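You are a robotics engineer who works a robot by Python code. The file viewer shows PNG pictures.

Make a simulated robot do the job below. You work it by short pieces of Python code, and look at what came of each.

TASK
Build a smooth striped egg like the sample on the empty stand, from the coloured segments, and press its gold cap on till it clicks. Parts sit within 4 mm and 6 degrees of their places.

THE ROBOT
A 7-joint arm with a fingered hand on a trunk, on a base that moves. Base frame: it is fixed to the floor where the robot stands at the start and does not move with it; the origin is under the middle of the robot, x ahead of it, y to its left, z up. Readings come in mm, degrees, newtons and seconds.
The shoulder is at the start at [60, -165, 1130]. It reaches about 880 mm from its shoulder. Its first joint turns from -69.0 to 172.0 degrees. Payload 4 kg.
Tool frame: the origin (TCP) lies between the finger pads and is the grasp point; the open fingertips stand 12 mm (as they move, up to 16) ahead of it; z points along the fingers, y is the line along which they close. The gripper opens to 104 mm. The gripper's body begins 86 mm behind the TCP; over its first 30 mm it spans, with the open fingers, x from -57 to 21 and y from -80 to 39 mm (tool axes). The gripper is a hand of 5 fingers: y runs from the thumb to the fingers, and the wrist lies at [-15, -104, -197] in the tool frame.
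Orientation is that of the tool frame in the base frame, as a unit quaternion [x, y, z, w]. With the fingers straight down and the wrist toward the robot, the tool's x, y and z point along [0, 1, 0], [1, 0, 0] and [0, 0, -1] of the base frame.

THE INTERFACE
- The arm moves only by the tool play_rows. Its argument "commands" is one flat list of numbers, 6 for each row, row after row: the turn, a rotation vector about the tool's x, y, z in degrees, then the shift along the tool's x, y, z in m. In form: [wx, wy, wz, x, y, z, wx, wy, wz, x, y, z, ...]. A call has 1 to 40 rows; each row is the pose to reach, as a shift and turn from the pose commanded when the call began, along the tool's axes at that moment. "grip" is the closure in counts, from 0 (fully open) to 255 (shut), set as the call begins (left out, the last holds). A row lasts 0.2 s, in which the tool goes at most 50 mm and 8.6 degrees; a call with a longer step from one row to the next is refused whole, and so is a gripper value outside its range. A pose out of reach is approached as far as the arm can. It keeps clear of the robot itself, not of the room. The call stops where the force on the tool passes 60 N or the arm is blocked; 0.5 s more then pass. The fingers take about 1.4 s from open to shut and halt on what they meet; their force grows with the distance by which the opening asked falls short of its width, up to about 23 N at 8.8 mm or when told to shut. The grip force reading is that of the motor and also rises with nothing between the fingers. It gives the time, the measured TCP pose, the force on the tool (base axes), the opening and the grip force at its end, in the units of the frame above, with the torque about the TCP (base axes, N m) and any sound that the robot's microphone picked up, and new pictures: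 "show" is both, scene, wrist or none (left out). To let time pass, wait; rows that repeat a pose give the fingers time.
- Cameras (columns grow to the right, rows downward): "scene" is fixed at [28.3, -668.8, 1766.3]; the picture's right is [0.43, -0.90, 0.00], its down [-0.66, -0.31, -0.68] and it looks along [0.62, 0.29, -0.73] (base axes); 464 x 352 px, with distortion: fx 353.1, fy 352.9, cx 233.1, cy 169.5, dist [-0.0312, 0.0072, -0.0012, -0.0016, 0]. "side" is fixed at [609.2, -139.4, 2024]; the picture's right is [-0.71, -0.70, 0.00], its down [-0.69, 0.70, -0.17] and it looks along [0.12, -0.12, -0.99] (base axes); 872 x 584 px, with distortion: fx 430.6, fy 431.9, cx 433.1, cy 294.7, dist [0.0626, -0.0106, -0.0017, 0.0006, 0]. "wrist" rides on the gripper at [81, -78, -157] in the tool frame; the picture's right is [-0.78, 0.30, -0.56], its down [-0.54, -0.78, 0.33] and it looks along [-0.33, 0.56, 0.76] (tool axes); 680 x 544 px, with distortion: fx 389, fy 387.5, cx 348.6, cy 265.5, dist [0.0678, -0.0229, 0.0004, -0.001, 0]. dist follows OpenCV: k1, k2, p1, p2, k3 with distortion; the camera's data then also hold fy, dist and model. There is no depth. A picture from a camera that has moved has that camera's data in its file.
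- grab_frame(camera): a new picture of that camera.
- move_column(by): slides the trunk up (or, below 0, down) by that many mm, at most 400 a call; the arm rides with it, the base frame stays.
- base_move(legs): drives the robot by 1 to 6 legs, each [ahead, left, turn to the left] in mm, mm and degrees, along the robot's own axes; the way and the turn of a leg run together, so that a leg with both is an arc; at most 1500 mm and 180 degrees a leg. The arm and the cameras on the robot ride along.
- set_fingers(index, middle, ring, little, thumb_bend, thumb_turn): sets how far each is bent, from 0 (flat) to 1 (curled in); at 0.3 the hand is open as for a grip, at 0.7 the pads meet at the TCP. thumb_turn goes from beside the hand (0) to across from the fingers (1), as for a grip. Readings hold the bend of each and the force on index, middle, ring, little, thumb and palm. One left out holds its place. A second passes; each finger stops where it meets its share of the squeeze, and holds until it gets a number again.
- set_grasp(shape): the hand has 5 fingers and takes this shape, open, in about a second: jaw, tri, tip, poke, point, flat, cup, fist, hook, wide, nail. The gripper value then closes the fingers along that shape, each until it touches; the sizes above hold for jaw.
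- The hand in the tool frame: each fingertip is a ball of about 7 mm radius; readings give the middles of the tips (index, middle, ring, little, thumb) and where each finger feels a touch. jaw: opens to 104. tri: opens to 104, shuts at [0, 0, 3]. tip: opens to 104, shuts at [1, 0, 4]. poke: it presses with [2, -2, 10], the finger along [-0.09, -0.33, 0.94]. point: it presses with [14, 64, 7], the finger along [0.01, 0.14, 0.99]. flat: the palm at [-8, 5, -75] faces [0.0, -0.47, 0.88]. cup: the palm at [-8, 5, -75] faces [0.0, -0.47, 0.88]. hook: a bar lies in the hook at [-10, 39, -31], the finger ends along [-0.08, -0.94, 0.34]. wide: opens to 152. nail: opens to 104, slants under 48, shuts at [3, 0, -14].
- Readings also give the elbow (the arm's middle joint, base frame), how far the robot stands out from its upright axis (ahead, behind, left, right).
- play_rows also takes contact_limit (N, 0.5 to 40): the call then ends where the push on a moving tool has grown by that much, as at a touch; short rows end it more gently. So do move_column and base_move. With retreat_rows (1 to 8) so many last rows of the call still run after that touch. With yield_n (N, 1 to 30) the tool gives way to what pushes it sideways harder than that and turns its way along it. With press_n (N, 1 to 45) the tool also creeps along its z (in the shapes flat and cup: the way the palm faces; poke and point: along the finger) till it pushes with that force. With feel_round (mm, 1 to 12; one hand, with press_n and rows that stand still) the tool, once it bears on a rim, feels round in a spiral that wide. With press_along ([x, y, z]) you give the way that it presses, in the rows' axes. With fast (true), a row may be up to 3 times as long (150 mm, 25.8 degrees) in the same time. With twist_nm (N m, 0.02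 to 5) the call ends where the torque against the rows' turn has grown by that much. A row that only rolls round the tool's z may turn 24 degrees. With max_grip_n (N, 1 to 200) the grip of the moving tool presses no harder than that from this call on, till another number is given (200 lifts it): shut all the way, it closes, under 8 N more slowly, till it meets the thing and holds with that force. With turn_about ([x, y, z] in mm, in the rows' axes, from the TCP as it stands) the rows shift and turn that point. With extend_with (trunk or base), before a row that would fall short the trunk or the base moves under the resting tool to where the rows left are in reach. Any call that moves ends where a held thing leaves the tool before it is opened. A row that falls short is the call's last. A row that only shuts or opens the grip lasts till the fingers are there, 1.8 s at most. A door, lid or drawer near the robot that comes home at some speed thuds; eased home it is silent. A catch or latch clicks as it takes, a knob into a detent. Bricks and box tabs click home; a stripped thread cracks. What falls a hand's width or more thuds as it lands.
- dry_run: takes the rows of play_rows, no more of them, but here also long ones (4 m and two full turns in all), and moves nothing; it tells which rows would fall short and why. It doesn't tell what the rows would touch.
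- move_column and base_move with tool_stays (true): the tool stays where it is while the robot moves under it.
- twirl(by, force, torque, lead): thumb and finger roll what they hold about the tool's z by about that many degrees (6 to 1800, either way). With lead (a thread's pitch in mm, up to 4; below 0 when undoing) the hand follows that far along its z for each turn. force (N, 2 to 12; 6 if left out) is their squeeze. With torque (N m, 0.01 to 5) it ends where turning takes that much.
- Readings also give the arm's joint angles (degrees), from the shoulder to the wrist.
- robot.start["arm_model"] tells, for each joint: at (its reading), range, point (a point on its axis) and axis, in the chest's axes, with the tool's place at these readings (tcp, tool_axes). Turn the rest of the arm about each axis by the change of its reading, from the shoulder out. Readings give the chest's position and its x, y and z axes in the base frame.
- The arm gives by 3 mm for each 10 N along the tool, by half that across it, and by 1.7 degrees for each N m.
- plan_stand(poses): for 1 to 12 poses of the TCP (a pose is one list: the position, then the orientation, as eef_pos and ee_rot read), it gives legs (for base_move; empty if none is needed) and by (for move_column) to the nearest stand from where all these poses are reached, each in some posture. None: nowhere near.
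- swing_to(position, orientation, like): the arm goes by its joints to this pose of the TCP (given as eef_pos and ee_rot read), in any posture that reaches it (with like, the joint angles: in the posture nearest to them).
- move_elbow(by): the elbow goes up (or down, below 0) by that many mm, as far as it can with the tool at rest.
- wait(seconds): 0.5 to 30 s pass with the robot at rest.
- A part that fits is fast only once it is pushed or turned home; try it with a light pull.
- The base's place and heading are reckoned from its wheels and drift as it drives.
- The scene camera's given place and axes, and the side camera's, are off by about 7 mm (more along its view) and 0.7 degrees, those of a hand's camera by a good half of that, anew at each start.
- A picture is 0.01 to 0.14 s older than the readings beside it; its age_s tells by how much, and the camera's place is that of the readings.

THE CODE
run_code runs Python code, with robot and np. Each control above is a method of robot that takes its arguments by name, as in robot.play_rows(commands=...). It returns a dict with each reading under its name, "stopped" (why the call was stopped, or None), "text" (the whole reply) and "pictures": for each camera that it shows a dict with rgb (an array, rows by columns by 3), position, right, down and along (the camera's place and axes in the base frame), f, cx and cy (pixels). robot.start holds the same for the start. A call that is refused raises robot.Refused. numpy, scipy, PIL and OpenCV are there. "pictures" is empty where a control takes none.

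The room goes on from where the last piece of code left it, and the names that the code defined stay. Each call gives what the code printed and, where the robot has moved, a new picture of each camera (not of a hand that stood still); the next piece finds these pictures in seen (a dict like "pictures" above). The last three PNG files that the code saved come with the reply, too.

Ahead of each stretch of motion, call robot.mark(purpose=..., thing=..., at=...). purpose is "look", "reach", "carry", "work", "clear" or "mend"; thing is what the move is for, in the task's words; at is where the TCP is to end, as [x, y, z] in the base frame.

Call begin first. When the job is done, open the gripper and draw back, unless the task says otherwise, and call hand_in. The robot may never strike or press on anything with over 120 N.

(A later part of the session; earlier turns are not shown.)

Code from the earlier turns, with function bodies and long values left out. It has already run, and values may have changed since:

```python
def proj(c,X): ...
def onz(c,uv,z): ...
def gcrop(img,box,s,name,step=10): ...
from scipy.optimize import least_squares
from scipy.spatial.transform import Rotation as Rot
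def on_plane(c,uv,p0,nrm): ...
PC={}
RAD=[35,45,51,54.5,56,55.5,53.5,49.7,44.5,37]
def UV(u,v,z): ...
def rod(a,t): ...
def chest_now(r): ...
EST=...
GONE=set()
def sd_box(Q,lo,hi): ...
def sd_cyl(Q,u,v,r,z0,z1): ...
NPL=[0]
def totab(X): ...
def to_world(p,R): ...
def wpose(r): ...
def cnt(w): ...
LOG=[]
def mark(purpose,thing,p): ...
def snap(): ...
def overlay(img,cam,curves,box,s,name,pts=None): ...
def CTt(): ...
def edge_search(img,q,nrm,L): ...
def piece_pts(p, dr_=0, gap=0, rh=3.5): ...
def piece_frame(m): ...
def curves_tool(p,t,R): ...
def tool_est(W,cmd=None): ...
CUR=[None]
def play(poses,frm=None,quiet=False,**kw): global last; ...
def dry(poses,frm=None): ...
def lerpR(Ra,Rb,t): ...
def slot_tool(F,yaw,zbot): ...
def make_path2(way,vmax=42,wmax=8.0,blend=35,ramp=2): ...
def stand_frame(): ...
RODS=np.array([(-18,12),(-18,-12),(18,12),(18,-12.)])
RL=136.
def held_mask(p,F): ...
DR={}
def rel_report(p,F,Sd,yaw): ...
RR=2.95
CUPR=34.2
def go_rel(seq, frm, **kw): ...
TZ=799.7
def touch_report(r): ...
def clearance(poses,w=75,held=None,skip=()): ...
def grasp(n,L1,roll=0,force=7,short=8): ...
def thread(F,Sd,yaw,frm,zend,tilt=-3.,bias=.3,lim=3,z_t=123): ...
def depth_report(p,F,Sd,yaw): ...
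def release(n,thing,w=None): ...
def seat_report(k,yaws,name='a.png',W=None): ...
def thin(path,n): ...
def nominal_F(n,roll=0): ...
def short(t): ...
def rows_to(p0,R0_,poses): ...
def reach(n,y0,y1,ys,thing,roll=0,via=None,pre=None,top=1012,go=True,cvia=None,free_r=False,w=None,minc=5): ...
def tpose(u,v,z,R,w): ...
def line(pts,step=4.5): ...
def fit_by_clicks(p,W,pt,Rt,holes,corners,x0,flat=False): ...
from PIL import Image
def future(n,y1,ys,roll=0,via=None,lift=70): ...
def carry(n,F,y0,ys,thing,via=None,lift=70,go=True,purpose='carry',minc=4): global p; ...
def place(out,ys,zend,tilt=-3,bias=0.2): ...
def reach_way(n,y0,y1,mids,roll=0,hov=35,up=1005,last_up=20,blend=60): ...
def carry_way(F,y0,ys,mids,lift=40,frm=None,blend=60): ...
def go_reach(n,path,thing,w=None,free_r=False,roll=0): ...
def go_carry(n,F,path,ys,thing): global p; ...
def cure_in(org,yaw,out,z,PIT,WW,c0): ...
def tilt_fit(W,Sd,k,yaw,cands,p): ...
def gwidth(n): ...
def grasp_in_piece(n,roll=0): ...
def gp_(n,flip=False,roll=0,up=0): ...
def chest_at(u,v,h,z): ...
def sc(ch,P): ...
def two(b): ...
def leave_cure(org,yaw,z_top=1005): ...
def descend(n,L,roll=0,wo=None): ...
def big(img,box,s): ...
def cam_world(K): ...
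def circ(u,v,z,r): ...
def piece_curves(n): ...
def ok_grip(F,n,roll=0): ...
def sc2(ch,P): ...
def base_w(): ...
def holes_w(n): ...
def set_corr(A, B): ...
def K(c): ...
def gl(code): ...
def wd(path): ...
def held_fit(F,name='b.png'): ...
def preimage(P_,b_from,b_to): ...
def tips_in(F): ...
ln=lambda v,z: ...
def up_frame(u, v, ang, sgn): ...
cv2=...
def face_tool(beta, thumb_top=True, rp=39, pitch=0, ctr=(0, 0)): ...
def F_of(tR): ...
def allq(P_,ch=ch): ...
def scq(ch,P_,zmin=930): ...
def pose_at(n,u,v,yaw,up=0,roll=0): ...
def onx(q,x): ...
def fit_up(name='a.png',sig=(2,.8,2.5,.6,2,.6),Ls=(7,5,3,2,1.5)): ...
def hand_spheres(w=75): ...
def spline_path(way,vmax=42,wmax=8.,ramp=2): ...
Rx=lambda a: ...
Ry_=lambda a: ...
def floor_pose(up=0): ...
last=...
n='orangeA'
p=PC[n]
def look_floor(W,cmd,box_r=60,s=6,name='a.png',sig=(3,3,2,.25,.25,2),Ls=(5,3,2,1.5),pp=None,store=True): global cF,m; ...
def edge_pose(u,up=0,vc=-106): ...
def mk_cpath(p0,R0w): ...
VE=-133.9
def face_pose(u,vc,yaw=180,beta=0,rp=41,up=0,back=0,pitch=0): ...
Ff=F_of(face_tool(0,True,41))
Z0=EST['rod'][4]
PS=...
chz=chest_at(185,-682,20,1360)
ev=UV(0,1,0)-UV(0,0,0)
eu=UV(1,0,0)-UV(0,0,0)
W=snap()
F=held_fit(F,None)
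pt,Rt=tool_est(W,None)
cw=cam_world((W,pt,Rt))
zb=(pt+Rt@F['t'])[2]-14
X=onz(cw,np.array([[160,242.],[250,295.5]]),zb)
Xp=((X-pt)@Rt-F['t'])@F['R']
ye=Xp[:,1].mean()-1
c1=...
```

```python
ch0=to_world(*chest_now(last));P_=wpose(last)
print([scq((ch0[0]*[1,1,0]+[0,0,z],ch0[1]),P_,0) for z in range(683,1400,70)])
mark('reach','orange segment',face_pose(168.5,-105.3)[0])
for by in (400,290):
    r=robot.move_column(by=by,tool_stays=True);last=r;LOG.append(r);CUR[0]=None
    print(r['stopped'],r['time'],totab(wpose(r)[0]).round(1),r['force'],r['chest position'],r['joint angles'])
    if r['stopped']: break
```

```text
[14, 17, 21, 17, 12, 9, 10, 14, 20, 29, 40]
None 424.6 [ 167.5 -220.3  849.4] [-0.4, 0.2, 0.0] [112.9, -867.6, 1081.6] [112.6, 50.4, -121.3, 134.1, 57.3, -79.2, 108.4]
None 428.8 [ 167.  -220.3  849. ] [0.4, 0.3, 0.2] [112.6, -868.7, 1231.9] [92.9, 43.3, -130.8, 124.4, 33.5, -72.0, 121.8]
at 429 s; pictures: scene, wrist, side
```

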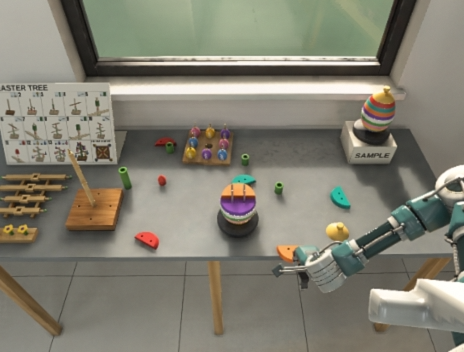

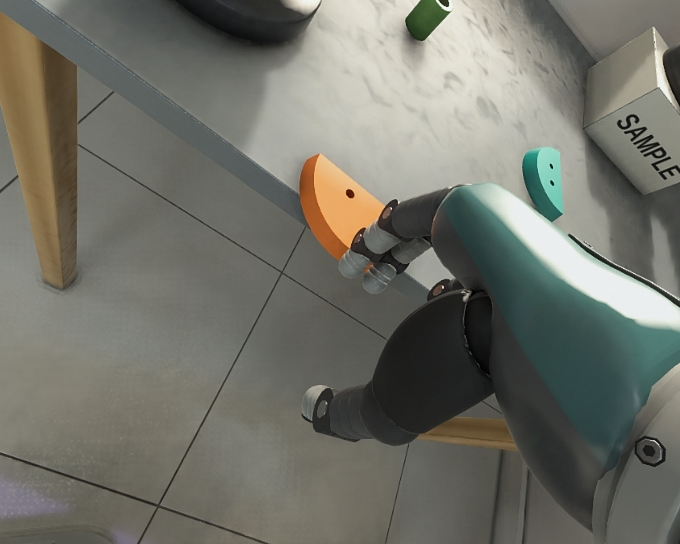

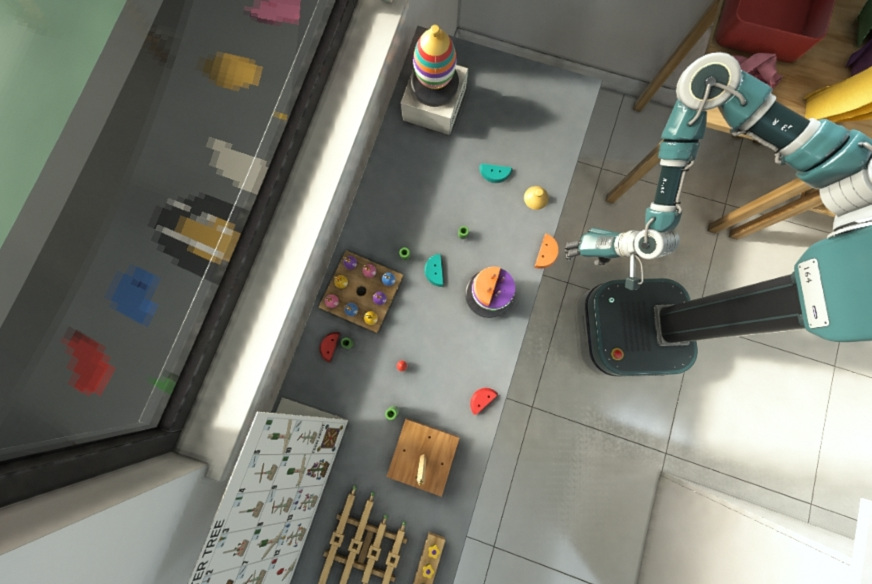

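```python
print(r['text'])
```

```text
time: 428.8
eef_pos: [516.7, -641.7, 849.0]
ee_rot: [0.521, 0.853, -0.026, -0.015]
force: [0.4, 0.3, 0.2]
torque: [0.02, 0.0, -0.01]
width: 58.7
finger_force: 0.0
shape: tri
bend: [0.48, 0.48, 0.95, 0.97, 0.47, 1.0]
finger forces: [0.1, 0.1, 0.0, 0.1, 0.0, 0.0]
fingertips: [[8.2, 36.1, 3.0], [-9.4, 36.1, 3.9], [-24.6, -7.5, -56.4], [-36.9, -9.1, -62.6], [-0.1, -37.7, 2.8]]
joint angles: [92.9, 43.3, -130.8, 124.4, 33.5, -72.0, 121.8]
elbow: [608.2, -901.0, 1232.6]
out of reach, approached as far as the arm can: row 1
trunk travel left (down, up): [-727.0, 183.0]
robot x, y, heading: [109.0, -867.7, 47.0]
stands out: [511.0, 240.0, 240.0, 467.0]
chest position: [112.6, -868.7, 1231.9]
chest axes: [[0.683, 0.7304, -0.0023], [-0.7304, 0.683, 0.0026], [0.0035, -0.0001, 1.0]]
at 429 s; pictures: none, as the robot has not moved
```

```python
p0,R0w=wpose(last);pb,Rb=face_pose(168.5,-105.3,back=45)
rv=Rot.from_matrix(R0w.T@Rb).as_rotvec();ang=np.linalg.norm(rv);ax=rv/ang;print(np.degrees(ang),ax)
ch0=to_world(*chest_now(last));cands={}
for sgn,a_ in((1,ang),(-1,ang-2*np.pi)):
    way=[(p0+(pb-p0)*np.array([s,s**4,s]).dot(np.eye(3))*0+(UV(168,-222,850-43*s)-p0)+ev*(27*s**4),R0w@rod(ax,a_*s)) for s in np.linspace(0,1,9)]
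    path=spline_path(way,ramp=2);cands[sgn]=path
    print(sgn,len(path),dry(path)[:300],[scq(ch0,P_,850) for P_ in path[::3]],wd(path[::3]))
    print([allq(P_,ch0)[0] for P_ in path[::6]])
```

```text
179.7681538429262 [ 0.00087367 -0.72800587 -0.68557034]
1 25 every row is in reach [19, 22, 25, 23, 22, 23, 31, 32, 32] [343, 357, 371, 384, 393, 399, 402, 402, 402]
[(19, [90, 46, -127, 124, 33, -74, 116]), (25, [83, 36, -121, 119, 35, -85, 74]), (21, [77, 27, -123, 114, 29, -94, 35]), (22, [14, 29, -60, 112, -25, -92, -59]), (32, [13, 36, -62, 112, -26, -81, -91])]
-1 25 would fall short: row 20, 21, 22, 23, 24, 25 (row 20: the arm would meet the robot's body; short by 2.0 mm and 4.0 degrees; another posture of the arm reaches the last pose; with extend_with the robot looks for a place from which the rows are in reach) [18, 17, 16, 16, 18, 20, 24, 28, 32] [340, 332, 327, 328, 336, 350, 368, 388, 402]
[(18, [90, 47, -128, 125, 32, -72, 121]), (16, [58, 60, -100, 128, 13, -71, 152]), (18, [68, 53, -125, 126, -5, -73, -140]), (24, [59, 44, -121, 119, -10, -85, -91]), (32, [13, 36, -62, 112, -26, -81, -91])]
at 429 s; pictures: scene, wrist, side
```

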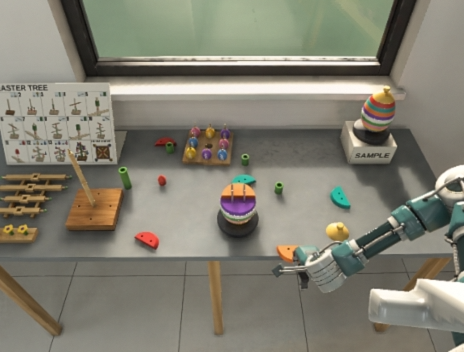

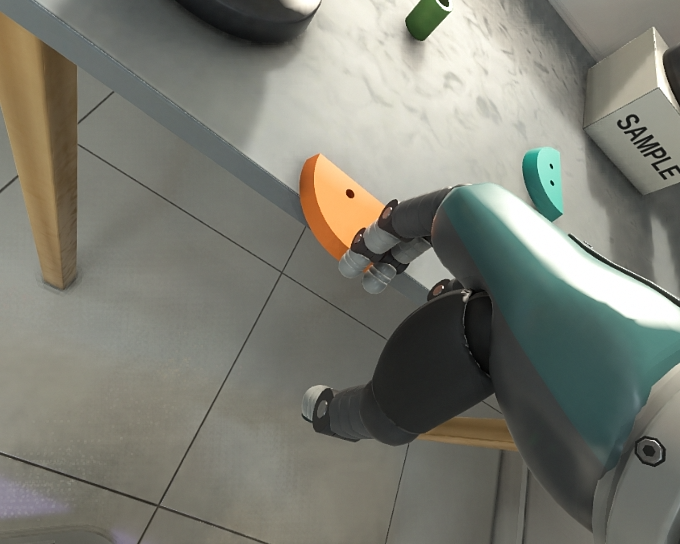

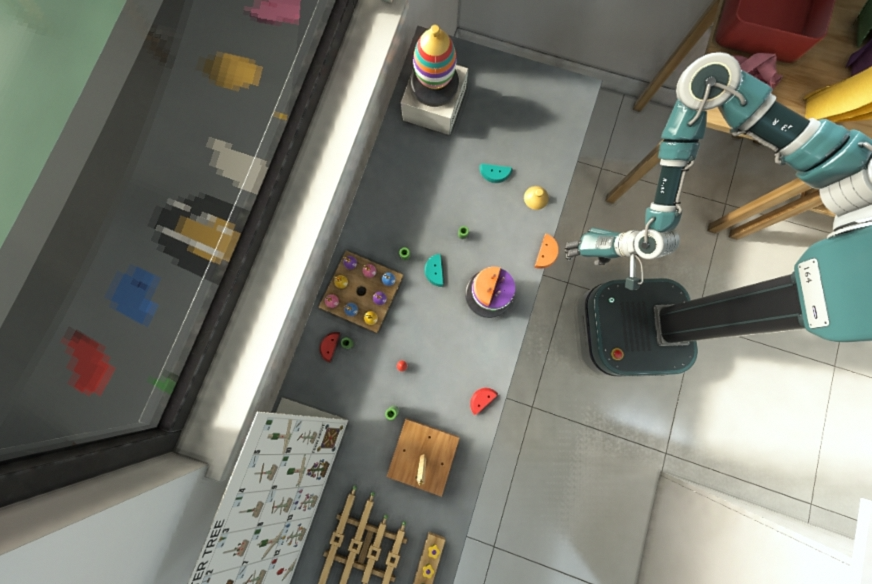

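```python
def edge_clear(path,w,pc=None):
    H=hand_spheres(w);out=[]
    for P_ in path:
        Q=totab(P_[0]+H[:,:3]@P_[1].T);dd=sd_box(Q,(-1200,VE,770),(800,500,800))
        if pc is not None: dd=np.minimum(dd,sd_cyl(Q,pc[0],pc[1],pc[2],800,814))
        out.append(int((dd-H[:,3]).min()))
    return out
path=cands[1];ec=edge_clear(path,50,(168.5,-105.3,53.5));print(ec)
if min(ec)>10:
    r=play(path,grip=cnt(32));W=snap();Image.fromarray(W['rgb']).save('a.png');print(r['fingertips'],'elbow',totab(to_world(np.array(r['elbow']),np.eye(3))[0]).round())
```

```text
[35, 34, 32, 31, 30, 29, 28, 28, 28, 28, 28, 29, 31, 32, 33, 34, 35, 36, 36, 36, 36, 35, 34, 33, 31]
t 434.3 stop None tcp [ 169.1 -194.   807.3] yaw 76.5 err [ 1.4 -0.6  0.3] F [-0.1, -0.4, -0.4] w 32.2 ff [0.0, 0.0, 0.0, 0.0, 0.0, 0.1] q [  68   30 -130  112    3  -92  -43] {}
[[9.0, 22.8, 4.0], [-9.4, 23.1, 4.0], [-24.6, -7.5, -56.4], [-36.9, -9.1, -62.6], [0.2, -24.2, 2.9]] elbow [ 372. -264. 1101.]
at 434 s; pictures: scene, wrist, side, a.png
```

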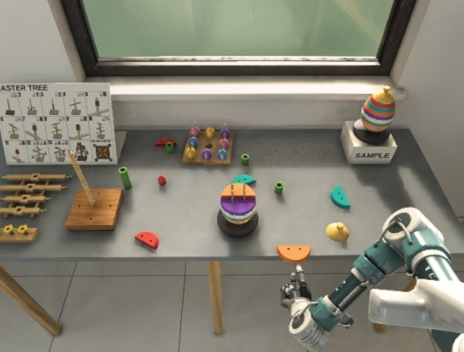

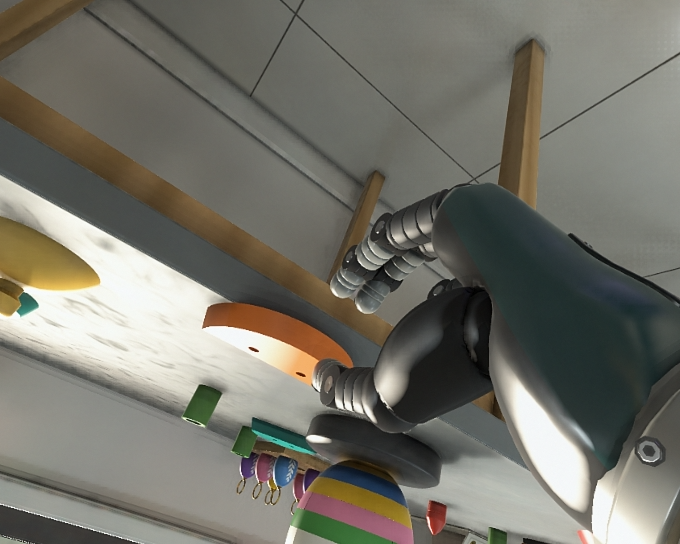

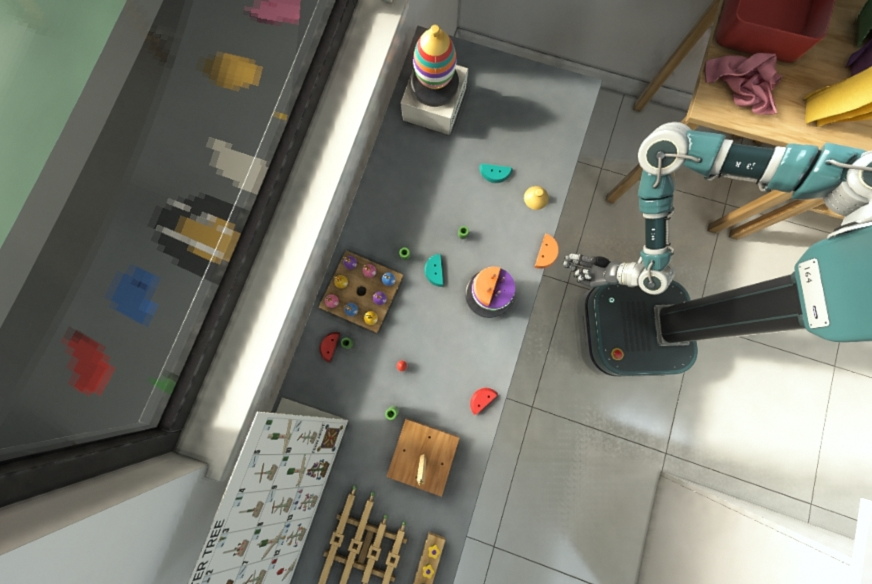

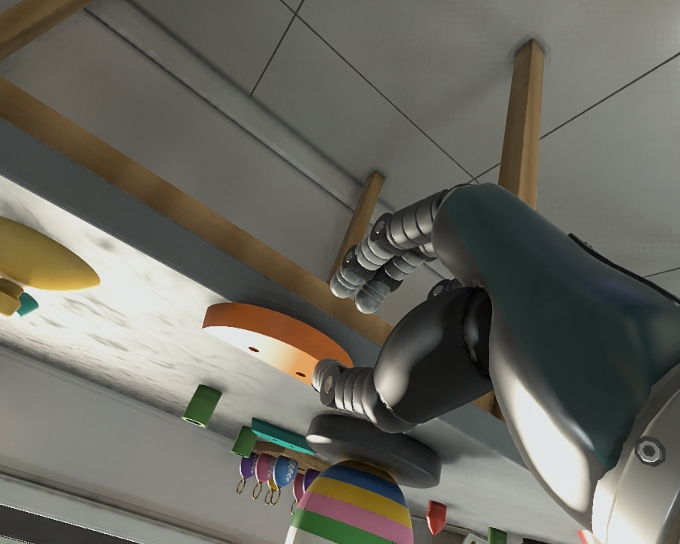

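```python
def mask2(r,fingers=True):
    m=np.zeros((544,680),np.uint8);c=CTt()
    cv2.fillPoly(m,[np.array([(428,200),(440,185),(500,175),(680,280),(680,544),(580,544),(490,395),(400,440),(366,410),(368,370),(384,325),(428,285)])],1)
    t=np.array(r['fingertips'])
    for k,base,rr in([(0,(9,t[0][1]+16,-30),7.5),(1,(-10,t[1][1]+16,-30),7.5)] if fingers else [])+[(4,(0,t[4][1]-11,-24),9)]:
        for a in np.linspace(0,1,8):
            X=t[k]*(1-a)+np.array(base)*a;q=proj(c,X)[0];cv2.circle(m,(int(q[0]),int(q[1])),int((rr+2*a)*389/((X-c['position'])@c['along'])),1,-1)
    return m
def fit2(img,p,t0,R0_,mask,sig,Ls=(5,3,2,1.5),maskb=None):
    c=CTt();im=img.astype(np.float32);x=np.zeros(6);sg=np.array(sig,float);maskb=mask if maskb is None else maskb
    X0,T0=piece_pts(p,p.get('dr',0),p.get('gap',0),3.5);cam=R0_.T@(c['position']-t0)
    th=np.linspace(.05,np.pi-.05,70);sl=np.arctan2(p['rb']-p['rt'],14);Xb=np.c_[p['rb']*np.cos(th),p['rb']*np.sin(th),th*0+14];nb=np.c_[np.cos(th)*np.cos(sl),np.sin(th)*np.cos(sl),th*0-np.sin(sl)]
    v=cam-Xb;v/=np.linalg.norm(v,axis=1,keepdims=True);vis=(v*nb).sum(1)>.15
    Xs=[X0,Xb[vis]];Ts=[T0,np.c_[-np.sin(th),np.cos(th),th*0][vis]]
    for s in(-1,1):
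        if (cam-[s*p['rb'],0,14])@[s*np.cos(sl),0,-np.sin(sl)]>0 or cam[1]<0:
            a=np.linspace(.15,.85,8)[:,None];A=np.array([s*p['rt'],p.get('gap',0),0]);B=np.array([s*p['rb'],p.get('gap',0),14]);Xs.append(A+(B-A)*a);Ts.append(np.tile((B-A)/np.linalg.norm(B-A),(8,1)))
    X0=np.vstack(Xs);T0=np.vstack(Ts);ctr=np.array([0,20.,7]);low=X0[:,2]>13.9
    def model(x):
        R=Rot.from_rotvec(np.radians(x[3:6])).as_matrix()@R0_;return (X0-ctr)@R.T+R0_@ctr+t0+x[:3],T0@R.T,R,t0+x[:3]+R0_@ctr-R@ctr
    for L in Ls:
        X,T,_,_=model(x);q=proj(c,X);d=proj(c,X+T*.1)-q;d/=np.linalg.norm(d,axis=1,keepdims=True);nrm=np.c_[d[:,1],-d[:,0]]
        qi=np.clip(q.round().astype(int),0,[679,543]);o,st=edge_search(im,q,nrm,L)
        ok=(np.where(low,maskb[qi[:,1],qi[:,0]],mask[qi[:,1],qi[:,0]])==0)&(st>6)&(np.abs(o)<L+.3);tg=q+nrm*o[:,None]
        if L>2.1: ok[110:142]=False
        f=lambda x:np.r_[(((proj(c,model(x)[0])-tg)*nrm).sum(1)/.35)[ok],x/sg]
        rho=lambda z:np.array([np.where(np.arange(len(z))<ok.sum(),a,b) for a,b in zip((2*np.log1p(z/2),1/(1+z/2),-.5/(1+z/2)**2),(z,z*0+1,z*0))])
        Sx=least_squares(f,x,loss=rho);x=Sx.x
    _,_,R,t=model(x);e=f(x)[:-6]*.35
    return dict(t=t,R=R,x=x,n=int(ok.sum()),nin=int((np.abs(e)<.6).sum()),med=float(np.median(np.abs(e))),sd=np.sqrt(np.diag(np.linalg.pinv(Sx.jac.T@Sx.jac))))
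def look2(n,W,cmd,name='a.png',sig=(3,1,3,.3,2,.3),Ls=(6,4,2.5,2,1.5),box=(170,260,400,420),s=4):
    p=PC[n];pt,Rt=tool_est(W,cmd);t0=Rt.T@(p['c']-pt);R0_=Rt.T@piece_frame(p['m'])
    F=fit2(W['rgb'],p,t0,R0_,mask2(last),sig,Ls);cw_=pt+Rt@F['t'];m=Rt@F['R'][:,1];m[2]=0;m/=np.linalg.norm(m)
    print(n,'shift',(totab(cw_)-totab(p['c'])).round(1),'dyaw',np.degrees(np.cross(p['m'],m)[2]).round(2),'n',F['n'],F['nin'],'med',round(F['med'],2),'sd',F['sd'].round(2))
    if name: overlay(W['rgb'],CTt(),curves_tool(p,F['t'],F['R']),box,s,name)
    return dict(F,c=cw_,m=m,pt=pt,Rt=Rt)
L1=look2(n,W,CUR[0])
```

```text
orangeA shift [0.1 0.7 0.5] dyaw 0.96 n 167 165 med 0.11 sd [0.11 0.11 0.29 0.08 0.43 0.1 ]
at 434 s; pictures: a.png
```

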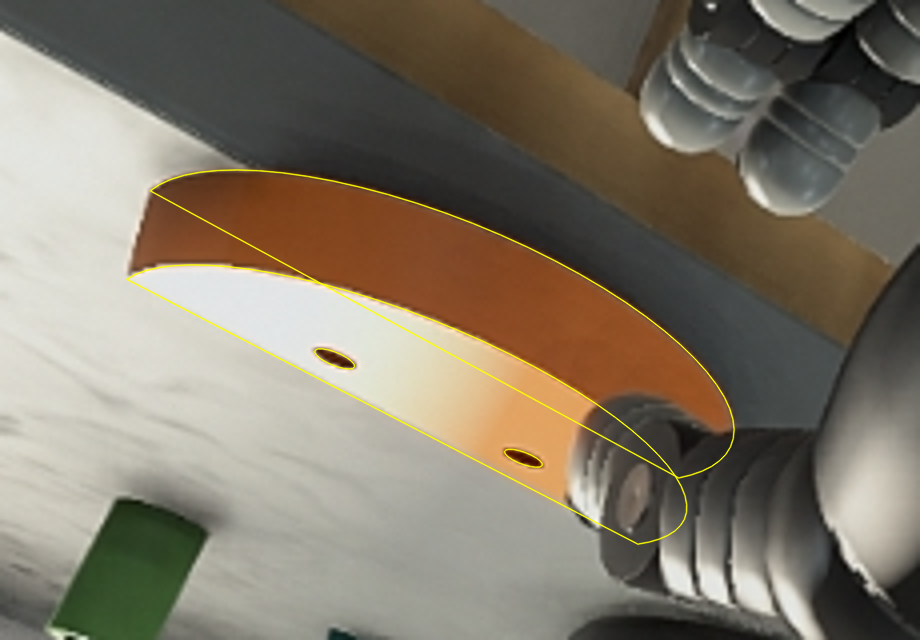

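```python
def face_in(L,tR,nrows=None):
    t,R=tR;tg=L['t']+L['R']@t;Rg=L['R']@R;ax=L['R']@(R[:,2]*[1,1,0]);ax/=np.linalg.norm(ax);H=tg@ax;lat=tg-ax*H
    hs=[h for h in np.arange(H-4,6,-4.8)]+[4,2,.8,0]
    return go_rel([(lat*min(1,(i+1)/3)+ax*(H-h),lerpR(np.eye(3),Rg,min(1,(i+1)/3))) for i,h in enumerate(hs)],(L['pt'],L['Rt']),contact_limit=3)
tR=face_tool(0,True,41.5,-2.4);PC[n]['c']=L1['c'];PC[n]['m']=L1['m']
mark('reach','orange segment',L1['pt']+L1['Rt']@(L1['t']+L1['R']@tR[0]))
r=face_in(L1,tR)
L2=look2(n,snap(),CUR[0],box=(220,260,440,420),Ls=(4,2.5,2,1.5));print(tips_in(L2).round(1))
```

```text
t 437.1 stop None tcp [ 166.3 -148.3  807.2] yaw -177.1 err [ 0.1  2.2 -0. ] F [0.8, -0.4, -0.4] w 32.2 ff [0.1, 0.1, 0.1, 0.1, 0.0, 0.1] q [  68   34 -125  108    6  -83  -50] {}
orangeA shift [0.  0.8 0.5] dyaw -0.5 n 134 133 med 0.11 sd [0.11 0.16 0.37 0.11 0.45 0.11]
[[  8.5  42.3  30.2]
 [ -9.9  42.6  30.5]
 [ -0.3  41.7 -16.8]]
at 437 s; pictures: scene, wrist, side, a.png
```

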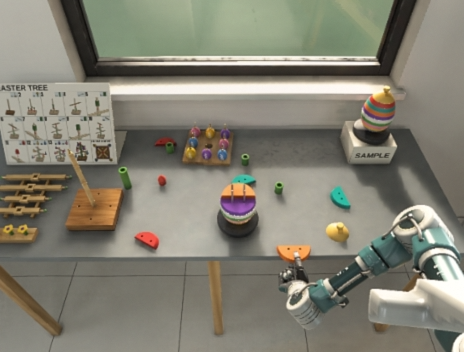

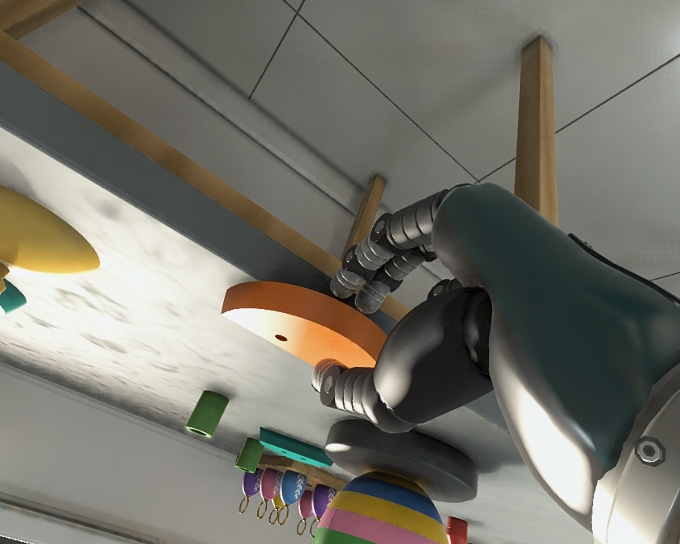

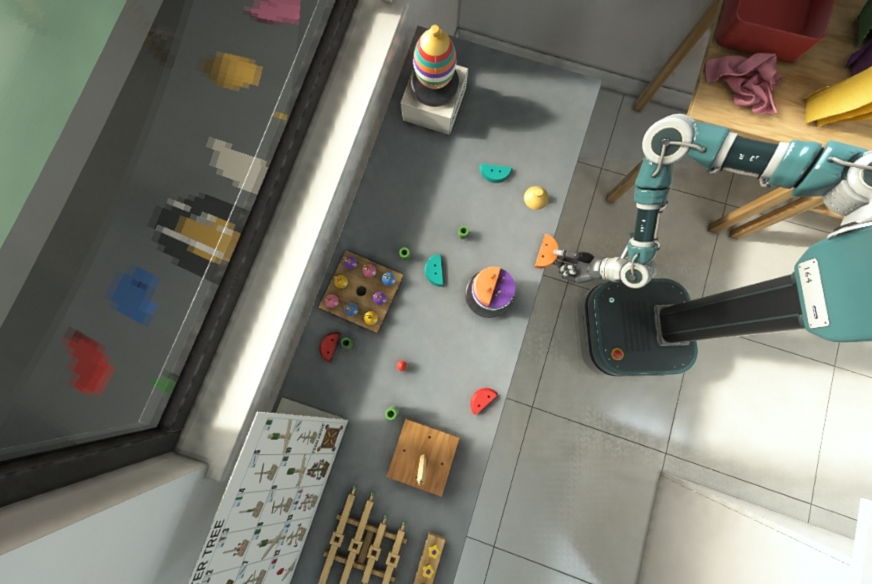

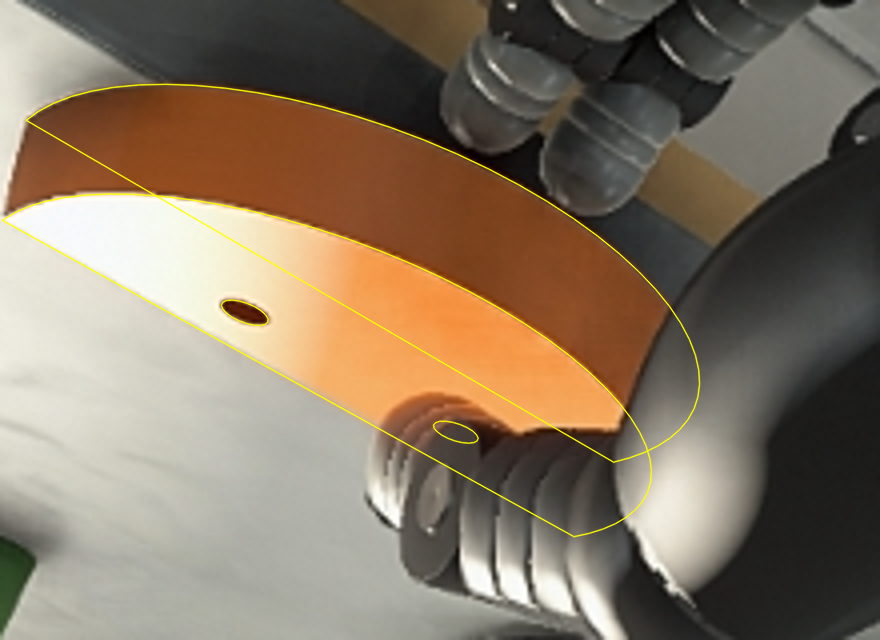

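```python
def held2(F,name='b.png',sig=(1.5,1,1.5,3,2,3),box=(220,260,440,420),W=None,Ls=(4,2.5,2,1.5)):
    W=W or snap();G=fit2(W['rgb'],p,F['t'],F['R'],mask2(last,False),sig,Ls)
    print('held',G['t'].round(1),'moved',(G['t']-F['t']).round(1),'turned',np.degrees(Rot.from_matrix(F['R'].T@G['R']).as_rotvec()).round(1),G['n'],G['nin'],'tips',tips_in(G).round(1).tolist())
    if name: overlay(W['rgb'],CTt(),curves_tool(p,G['t'],G['R']),box,4,name)
    return G
r=play([CUR[0]]*6,grip=cnt(1),max_grip_n=15);touch_report(r);F=held2(L2)
```

```text
t 439.5 stop None tcp [ 166.4 -148.4  807.1] yaw -176.2 err [ 0.1  2.1 -0.1] F [0.3, -0.2, 0.7] w 9.3 ff [7.7, 6.5, 0.1, 0.0, 13.9, 0.0] q [  68   34 -125  108    6  -83  -50] {'mean force': [-0.05, -0.11, -0.04], 'touch': [[8.0, 4.8, 3.8], [-9.9, 5.0, 4.1], None, None, [0.2, -9.2, 2.9]]}
 touch 0 [8.0, 4.8, 3.8] dist 5.1 down -88.0; touch 1 [-9.9, 5.0, 4.1] dist 5.1 down -73.0; touch 4 [0.2, -9.2, 2.9] dist 5.1 down 77.0;
held [ 0.4 -9.5 44.9] moved [-0.7 -0.5 -0.3] turned [-1.6 -0.3 -1. ] 128 125 tips [[7.4, 41.2, 18.9], [-9.9, 42.2, 19.0], [-1.3, 41.5, -5.2]]
at 440 s; pictures: scene, wrist, side, b.png
```

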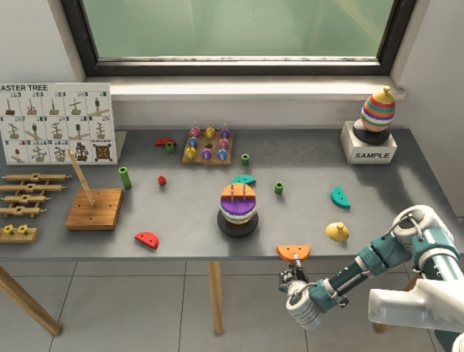

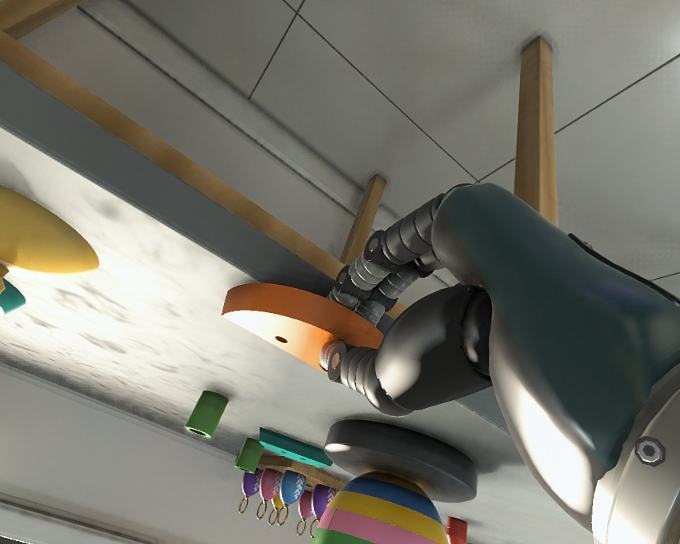

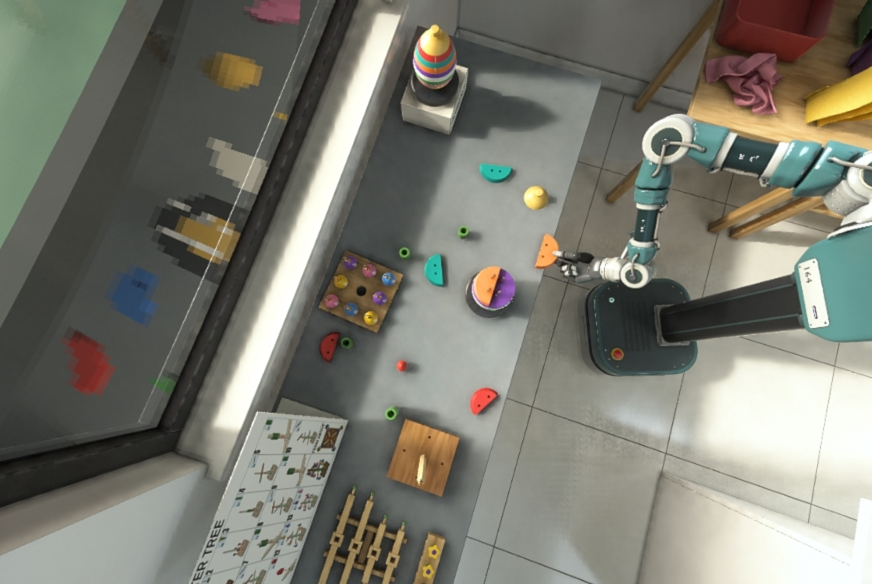

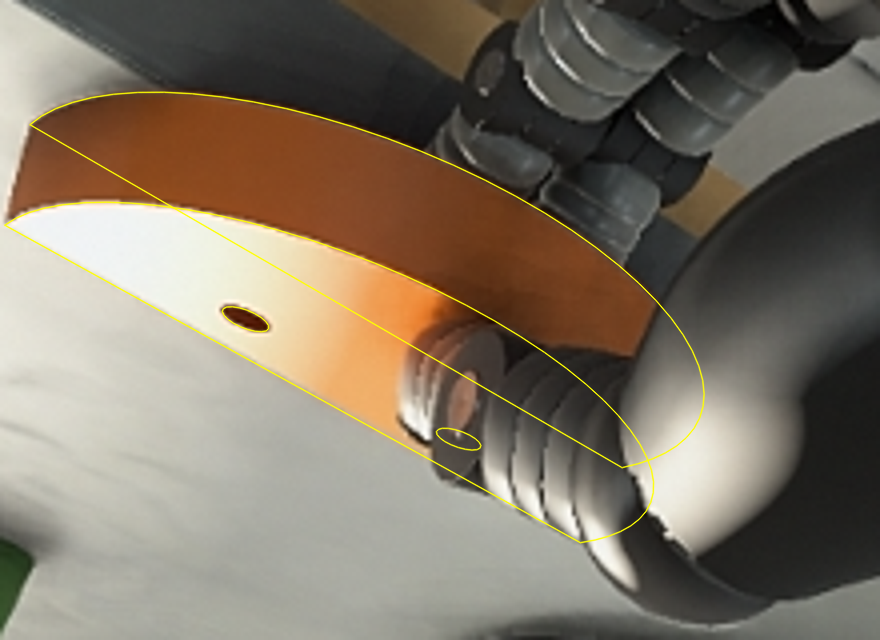

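```python
c0=CUR[0];ps,Rs=slot_tool(F,180,Z0+150)
way=[c0,(c0[0]+[0,0,45],c0[1]),(ps+eu*75-ev*45+[0,0,12],Rs),(ps+[0,0,14],Rs),(ps,Rs)]
path=make_path2(way,blend=[30,60,12]);d=dry(path);print(len(path),d[:200],clearance(path[3:],11,(p,F),skip=('table',)),edge_clear(path,11))
if 'every row' in d:
    mark('carry','orange segment',slot_tool(F,180,Z0+110)[0]);r=play(path);touch_report(r);GONE.add(n)
    W=snap();Image.fromarray(W['rgb']).save('a.png');F=held2(F,W=W)
```

```text
10 every row is in reach {'rods': (13, 'row', 6, 'sph', 34), 'egg': (20, 'row', 6, 'sph', 6)} [6, 26, 45, 67, 96, 126, 147, 152, 151, 139]
t 442.0 stop None tcp [ -5.3 -48.  990.4] yaw -148.7 err [-1.9  2.8 -0.8] F [-0.2, -0.5, 0.8] w 9.2 ff [7.7, 6.5, 0.1, 0.0, 13.7, 0.0] q [  86   17 -108   92   33  -84  -72] {'touch': [[8.5, 5.6, 3.7], [-8.7, 5.2, 2.7], None, None, [0.5, -8.9, 2.8]]}
 touch 0 [8.5, 5.6, 3.7] dist 4.4 down -80.0; touch 1 [-8.7, 5.2, 2.7] dist 4.8 down -80.0; touch 4 [0.5, -8.9, 2.8] dist 5.5 down 75.0;
held [ 0.5 -9.4 45. ] moved [0.1 0.1 0.1] turned [-0.1 -0.   0.2] 130 124 tips [[7.4, 41.2, 18.9], [-9.9, 42.3, 19.0], [-1.3, 41.6, -5.1]]
at 442 s; pictures: scene, wrist, side, a.png, b.png
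```

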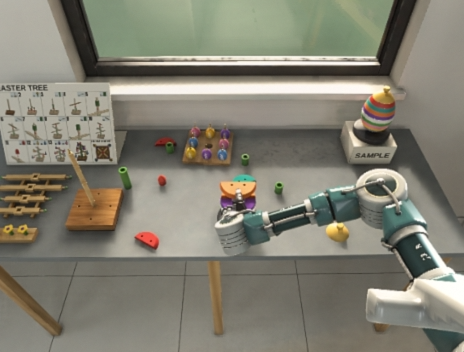

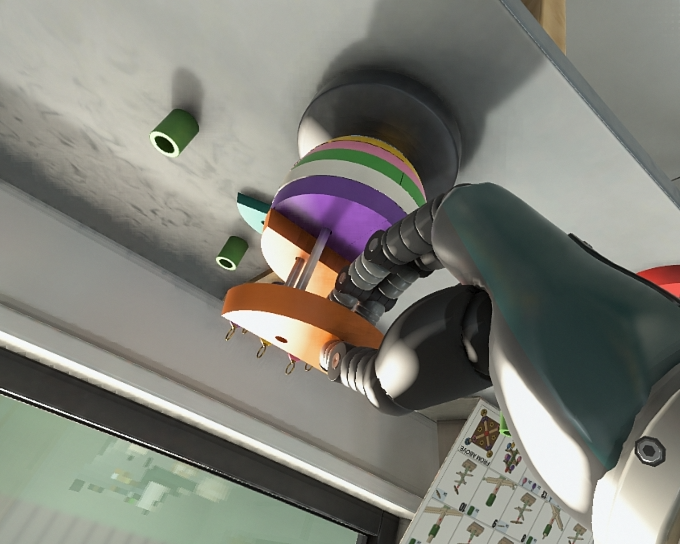

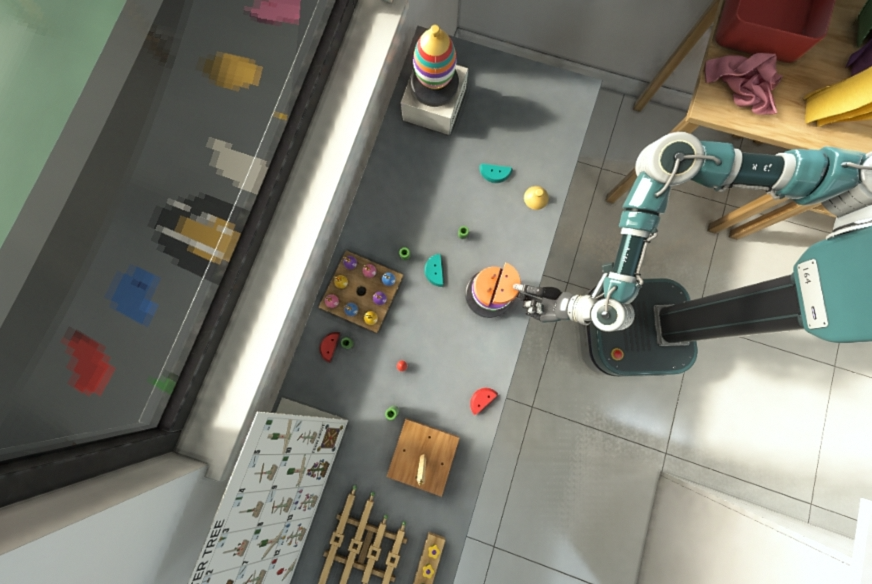

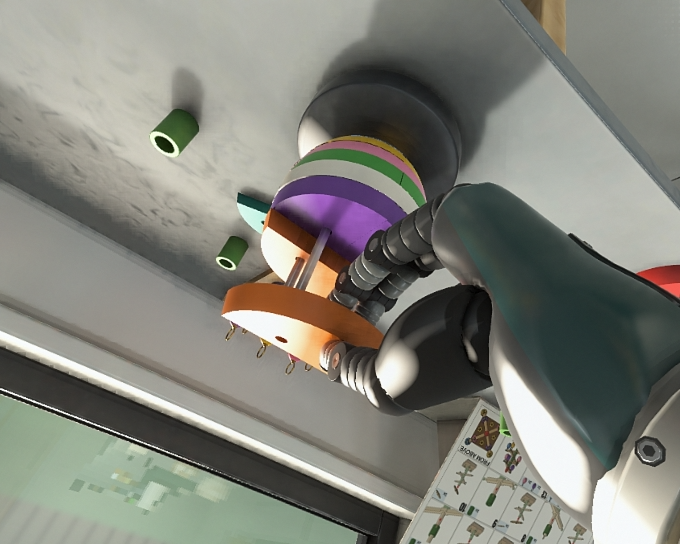

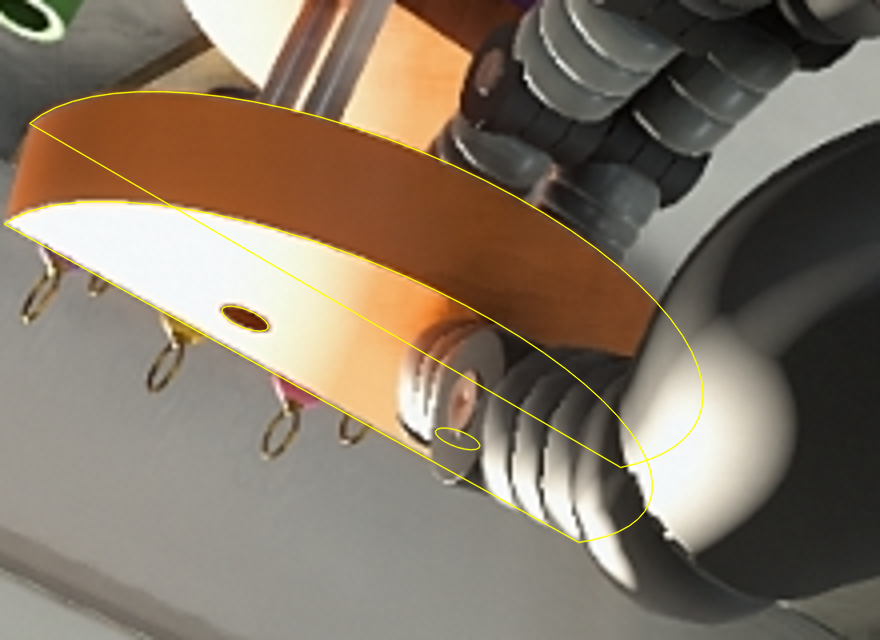

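```python
print(DR,RR,RL,RODS,CUPR,EST['rod'])
def egg_pts(cam,npl,ztop_hide=None):
    # edges of the egg that a camera at cam (stand axes) can see; npl halves are on
    nl=npl//2;X=[];T=[];Wt=[];K_=[];th=np.linspace(0,2*np.pi,120,endpoint=False);cs=np.c_[np.cos(th),np.sin(th)]
    for k in range(max(nl-3,3),nl+1):
        rr=RAD[k]+DR.get(k,0);P_=np.c_[rr*cs,th*0+14*k];v=cam-P_;v/=np.linalg.norm(v,axis=1,keepdims=True)
        if k<nl:
            sl=np.arctan2(RAD[k]-RAD[k+1],14);ok=((v[:,:2]*cs).sum(1)*np.cos(sl)+v[:,2]*np.sin(sl))>.15
        else: ok=np.ones(len(th),bool)
        if k==nl and npl%2:
            a=np.radians(MATE[0]);mm=np.array([-np.sin(a),np.cos(a)]);sl=np.arctan2(RAD[k]-RAD[k+1],14)
            ok=(cs@mm<0)|(((v[:,:2]*cs).sum(1)*np.cos(sl)+v[:,2]*np.sin(sl))>.15)
        X.append(P_[ok]);T.append(np.c_[-cs[:,1],cs[:,0],th*0][ok]);Wt.append(np.full(ok.sum(),.9));K_.append(np.full(ok.sum(),k))
    if npl%2:
        a=np.radians(MATE[0]);mm=np.array([-np.sin(a),np.cos(a)]);tt=np.array([mm[1],-mm[0]]);rr=RAD[nl+1];ok=cs@mm>.05
        X.append(np.c_[rr*cs+mm*MATE[1],th*0+14*nl+14][ok]);T.append(np.c_[-cs[:,1],cs[:,0],th*0][ok]);Wt.append(np.full(ok.sum(),.7));K_.append(np.full(ok.sum(),20))
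        s=np.linspace(-.95,.95,40)[:,None]
        for z,r_ in[(14*nl+14,RAD[nl+1])]+([(14*nl,RAD[nl])] if cam[:2]@mm<0 else []):
            X.append(np.c_[s*r_*tt+mm*(MATE[1]+.2),s*0+z]);T.append(np.tile(np.r_[tt,0],(40,1)));Wt.append(np.full(40,.7));K_.append(np.full(40,21))
    for j,a in enumerate(RODS):
        z0=14*nl+(14 if npl%2 and np.array(a)@mm>0 else 0);zs=np.arange(z0+3,RL-4,2.);d=a-cam[:2];s=np.array([-d[1],d[0]])/np.linalg.norm(d)
        for k in(-1,1): X.append(np.c_[np.tile(a+k*s*RR,(len(zs),1)),zs]);T.append(np.tile([0,0,1.],(len(zs),1)));Wt.append(np.full(len(zs),.5));K_.append(np.full(len(zs),30+j))
    return np.vstack(X),np.vstack(T),np.concatenate(Wt),np.concatenate(K_)
def fit_egg(img,t0,R0_,mask,npl,sig=(3,3,1.5,.25,.25,.4),Ls=(8,5,3,2,1.5),show=None,box=(230,120,440,360)):
    c=CTt();im=img.astype(np.float32);x=np.zeros(6);sg=np.array(sig,float);cam=R0_.T@(c['position']-t0);ctr=np.array([0,0,RL])
    X0,T0,Wt,K_=egg_pts(cam,npl)
    def model(x):
        R=R0_@Rot.from_rotvec(np.radians(x[3:6])).as_matrix();t=t0+R0_@(x[:3]+ctr)-R@ctr;return X0@R.T+t,T0@R.T,R,t
    for L in Ls:
        X,T,R,t=model(x);q=proj(c,X);d=proj(c,X+T*.1)-q;d/=np.linalg.norm(d,axis=1,keepdims=True);nrm=np.c_[d[:,1],-d[:,0]]
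        qi=np.clip(q.round().astype(int),0,[679,543]);o,st=edge_search(im,q,nrm,L)
        ok=(mask[qi[:,1],qi[:,0]]==0)&(st>9)&(np.abs(o)<L+.3)&(q[:,0]>3)&(q[:,0]<676)&(q[:,1]>3)&(q[:,1]<540)
        for j,a in enumerate(RODS):
            A=np.array([[*a,z] for z in np.arange(14*(npl//2),RL,.7)])@R.T+t;qa=proj(c,A);rp=RR*389/((A-c['position'])@c['along'])
            ok&=(K_==30+j)|((np.linalg.norm(q[:,None]-qa[None],axis=2)-rp).min(1)>1.5)
        if L>3.1: ok&=K_<30
        tg=q+nrm*o[:,None]
        f=lambda x:np.r_[(((proj(c,model(x)[0])-tg)*nrm).sum(1)/Wt)[ok],x/sg]
        rho=lambda z:np.array([np.where(np.arange(len(z))<ok.sum(),a,b) for a,b in zip((2*np.log1p(z/2),1/(1+z/2),-.5/(1+z/2)**2),(z,z*0+1,z*0))])
        Sx=least_squares(f,x,loss=rho);x=Sx.x
    X,_,R,t=model(x);e=f(x)[:-6]*Wt[ok]
    if show:
        s=4;I=np.array(big(img,box,s))
        for a,o_ in zip((proj(c,X)-box[:2]+.5)*s,ok): cv2.circle(I,(int(a[0]),int(a[1])),1,(255,255,0) if o_ else (255,0,0),-1)
        Image.fromarray(I).save(show)
    return dict(t=t,R=R,x=x,n=int(ok.sum()),nin=int((np.abs(e)<.7).sum()),res={int(k):(int((K_[ok]==k).sum()),round(float(np.median(e[K_[ok]==k])),2),round(float(np.median(np.abs(e[K_[ok]==k]))),2)) for k in np.unique(K_[ok])},sd=np.sqrt(np.diag(np.linalg.pinv(Sx.jac.T@Sx.jac))))
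MATE=[0,.2]
def egg_look(F,W,yaw,show='a.png',prior=None,**kw):
    pt,Rt=tool_est(W,CUR[0]);ts,Rs_=prior or stand_frame();mk=mask2(last)
    if F is not None: mk=mk|held_mask(p,F)
    Sd=fit_egg(W['rgb'],Rt.T@(ts-pt),Rt.T@Rs_,mk,NPL[0],show=show,**kw);print('stand',Sd['x'].round(2),Sd['n'],Sd['nin'],Sd['sd'].round(2),Sd['res'])
    if F is not None: rel_report(p,F,Sd,yaw)
    return Sd,pt,Rt
Sd,pt,Rt=egg_look(F,W,180)
```

```text
{2: np.float64(0.35424247171432055), 3: np.float64(0.14478566478496976), 4: np.float64(-0.18291768610169545), 5: 0.06, 6: np.float64(-0.13691296443693354), 7: np.float64(0.032201849529091706)} 2.95 136.0 [[-18.  12.]
 [-18. -12.]
 [ 18.  12.]
 [ 18. -12.]] 34.2 [ 641.56885905 -398.00815695   26.56243498  972.2         836.2       ]
stand [ 0.35 -0.2   1.44  0.18 -0.04 -0.31] 285 236 [0.13 0.25 0.26 0.14 0.14 0.17] {3: (36, -0.32, 0.42), 4: (37, 0.59, 0.61), 5: (43, -0.04, 0.45), 6: (44, -0.09, 0.41), 20: (25, 0.09, 0.14), 21: (40, -0.0, 0.15), 31: (1, 0.78, 0.78), 32: (17, -0.06, 0.16), 33: (42, -0.0, 0.11)}
holes from tips (along, out, down) [array([ -1.95,   0.12, -12.63]), array([ -1.95,   0.04, -12.58])] tilt [-0.2 -0.1 -0.1]
at 442 s; pictures: a.png
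```

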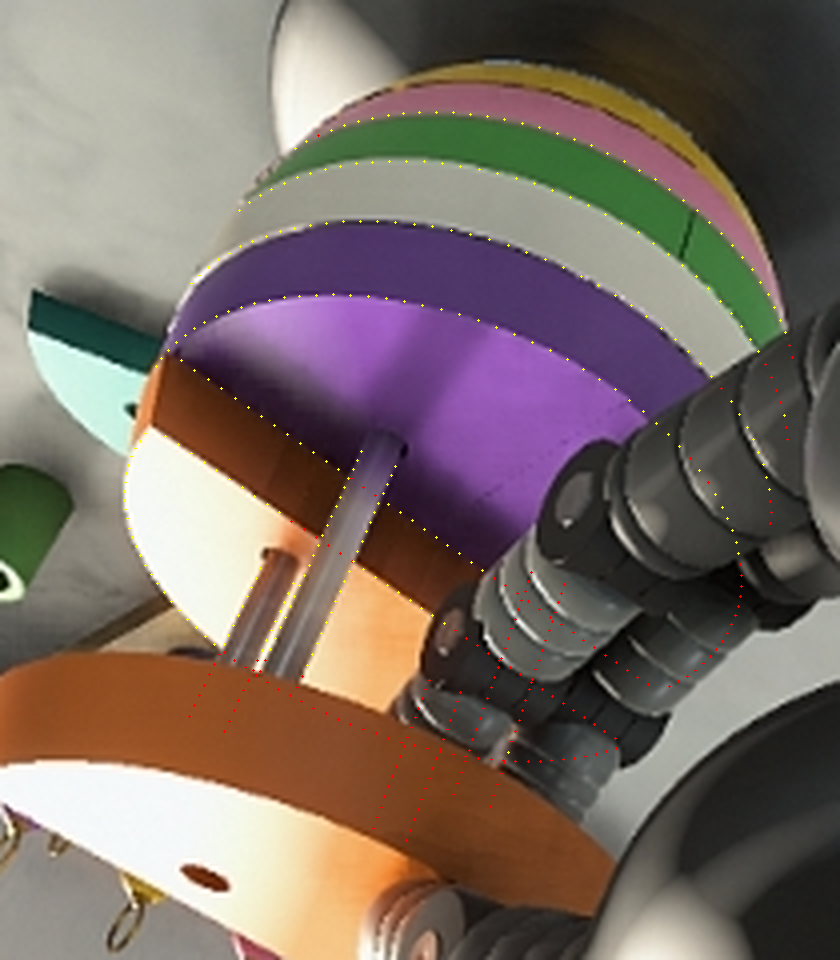

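```python
c=CTt()
for px,xx in(((340.5,279.3),15.5),((374.3,245),17.),((333.5,360),9.)):
    print(on_plane(c,np.array(px),np.array([xx,0,0]),np.array([1.,0,0]))[0].round(1))
print(last['fingertips'])
gcrop(W['rgb'],(310,180,470,330),6,'a.png')
```

```text
[15.5 18.  -6.1]
[ 17.   27.3 -31.8]
[  9.  -24.2 -15. ]
[[7.8, 9.9, 4.0], [-9.5, 9.9, 2.9], [-25.4, -5.1, -65.7], [-36.3, -5.0, -70.5], [-0.7, -14.2, 3.4]]
at 442 s; pictures: a.png
```

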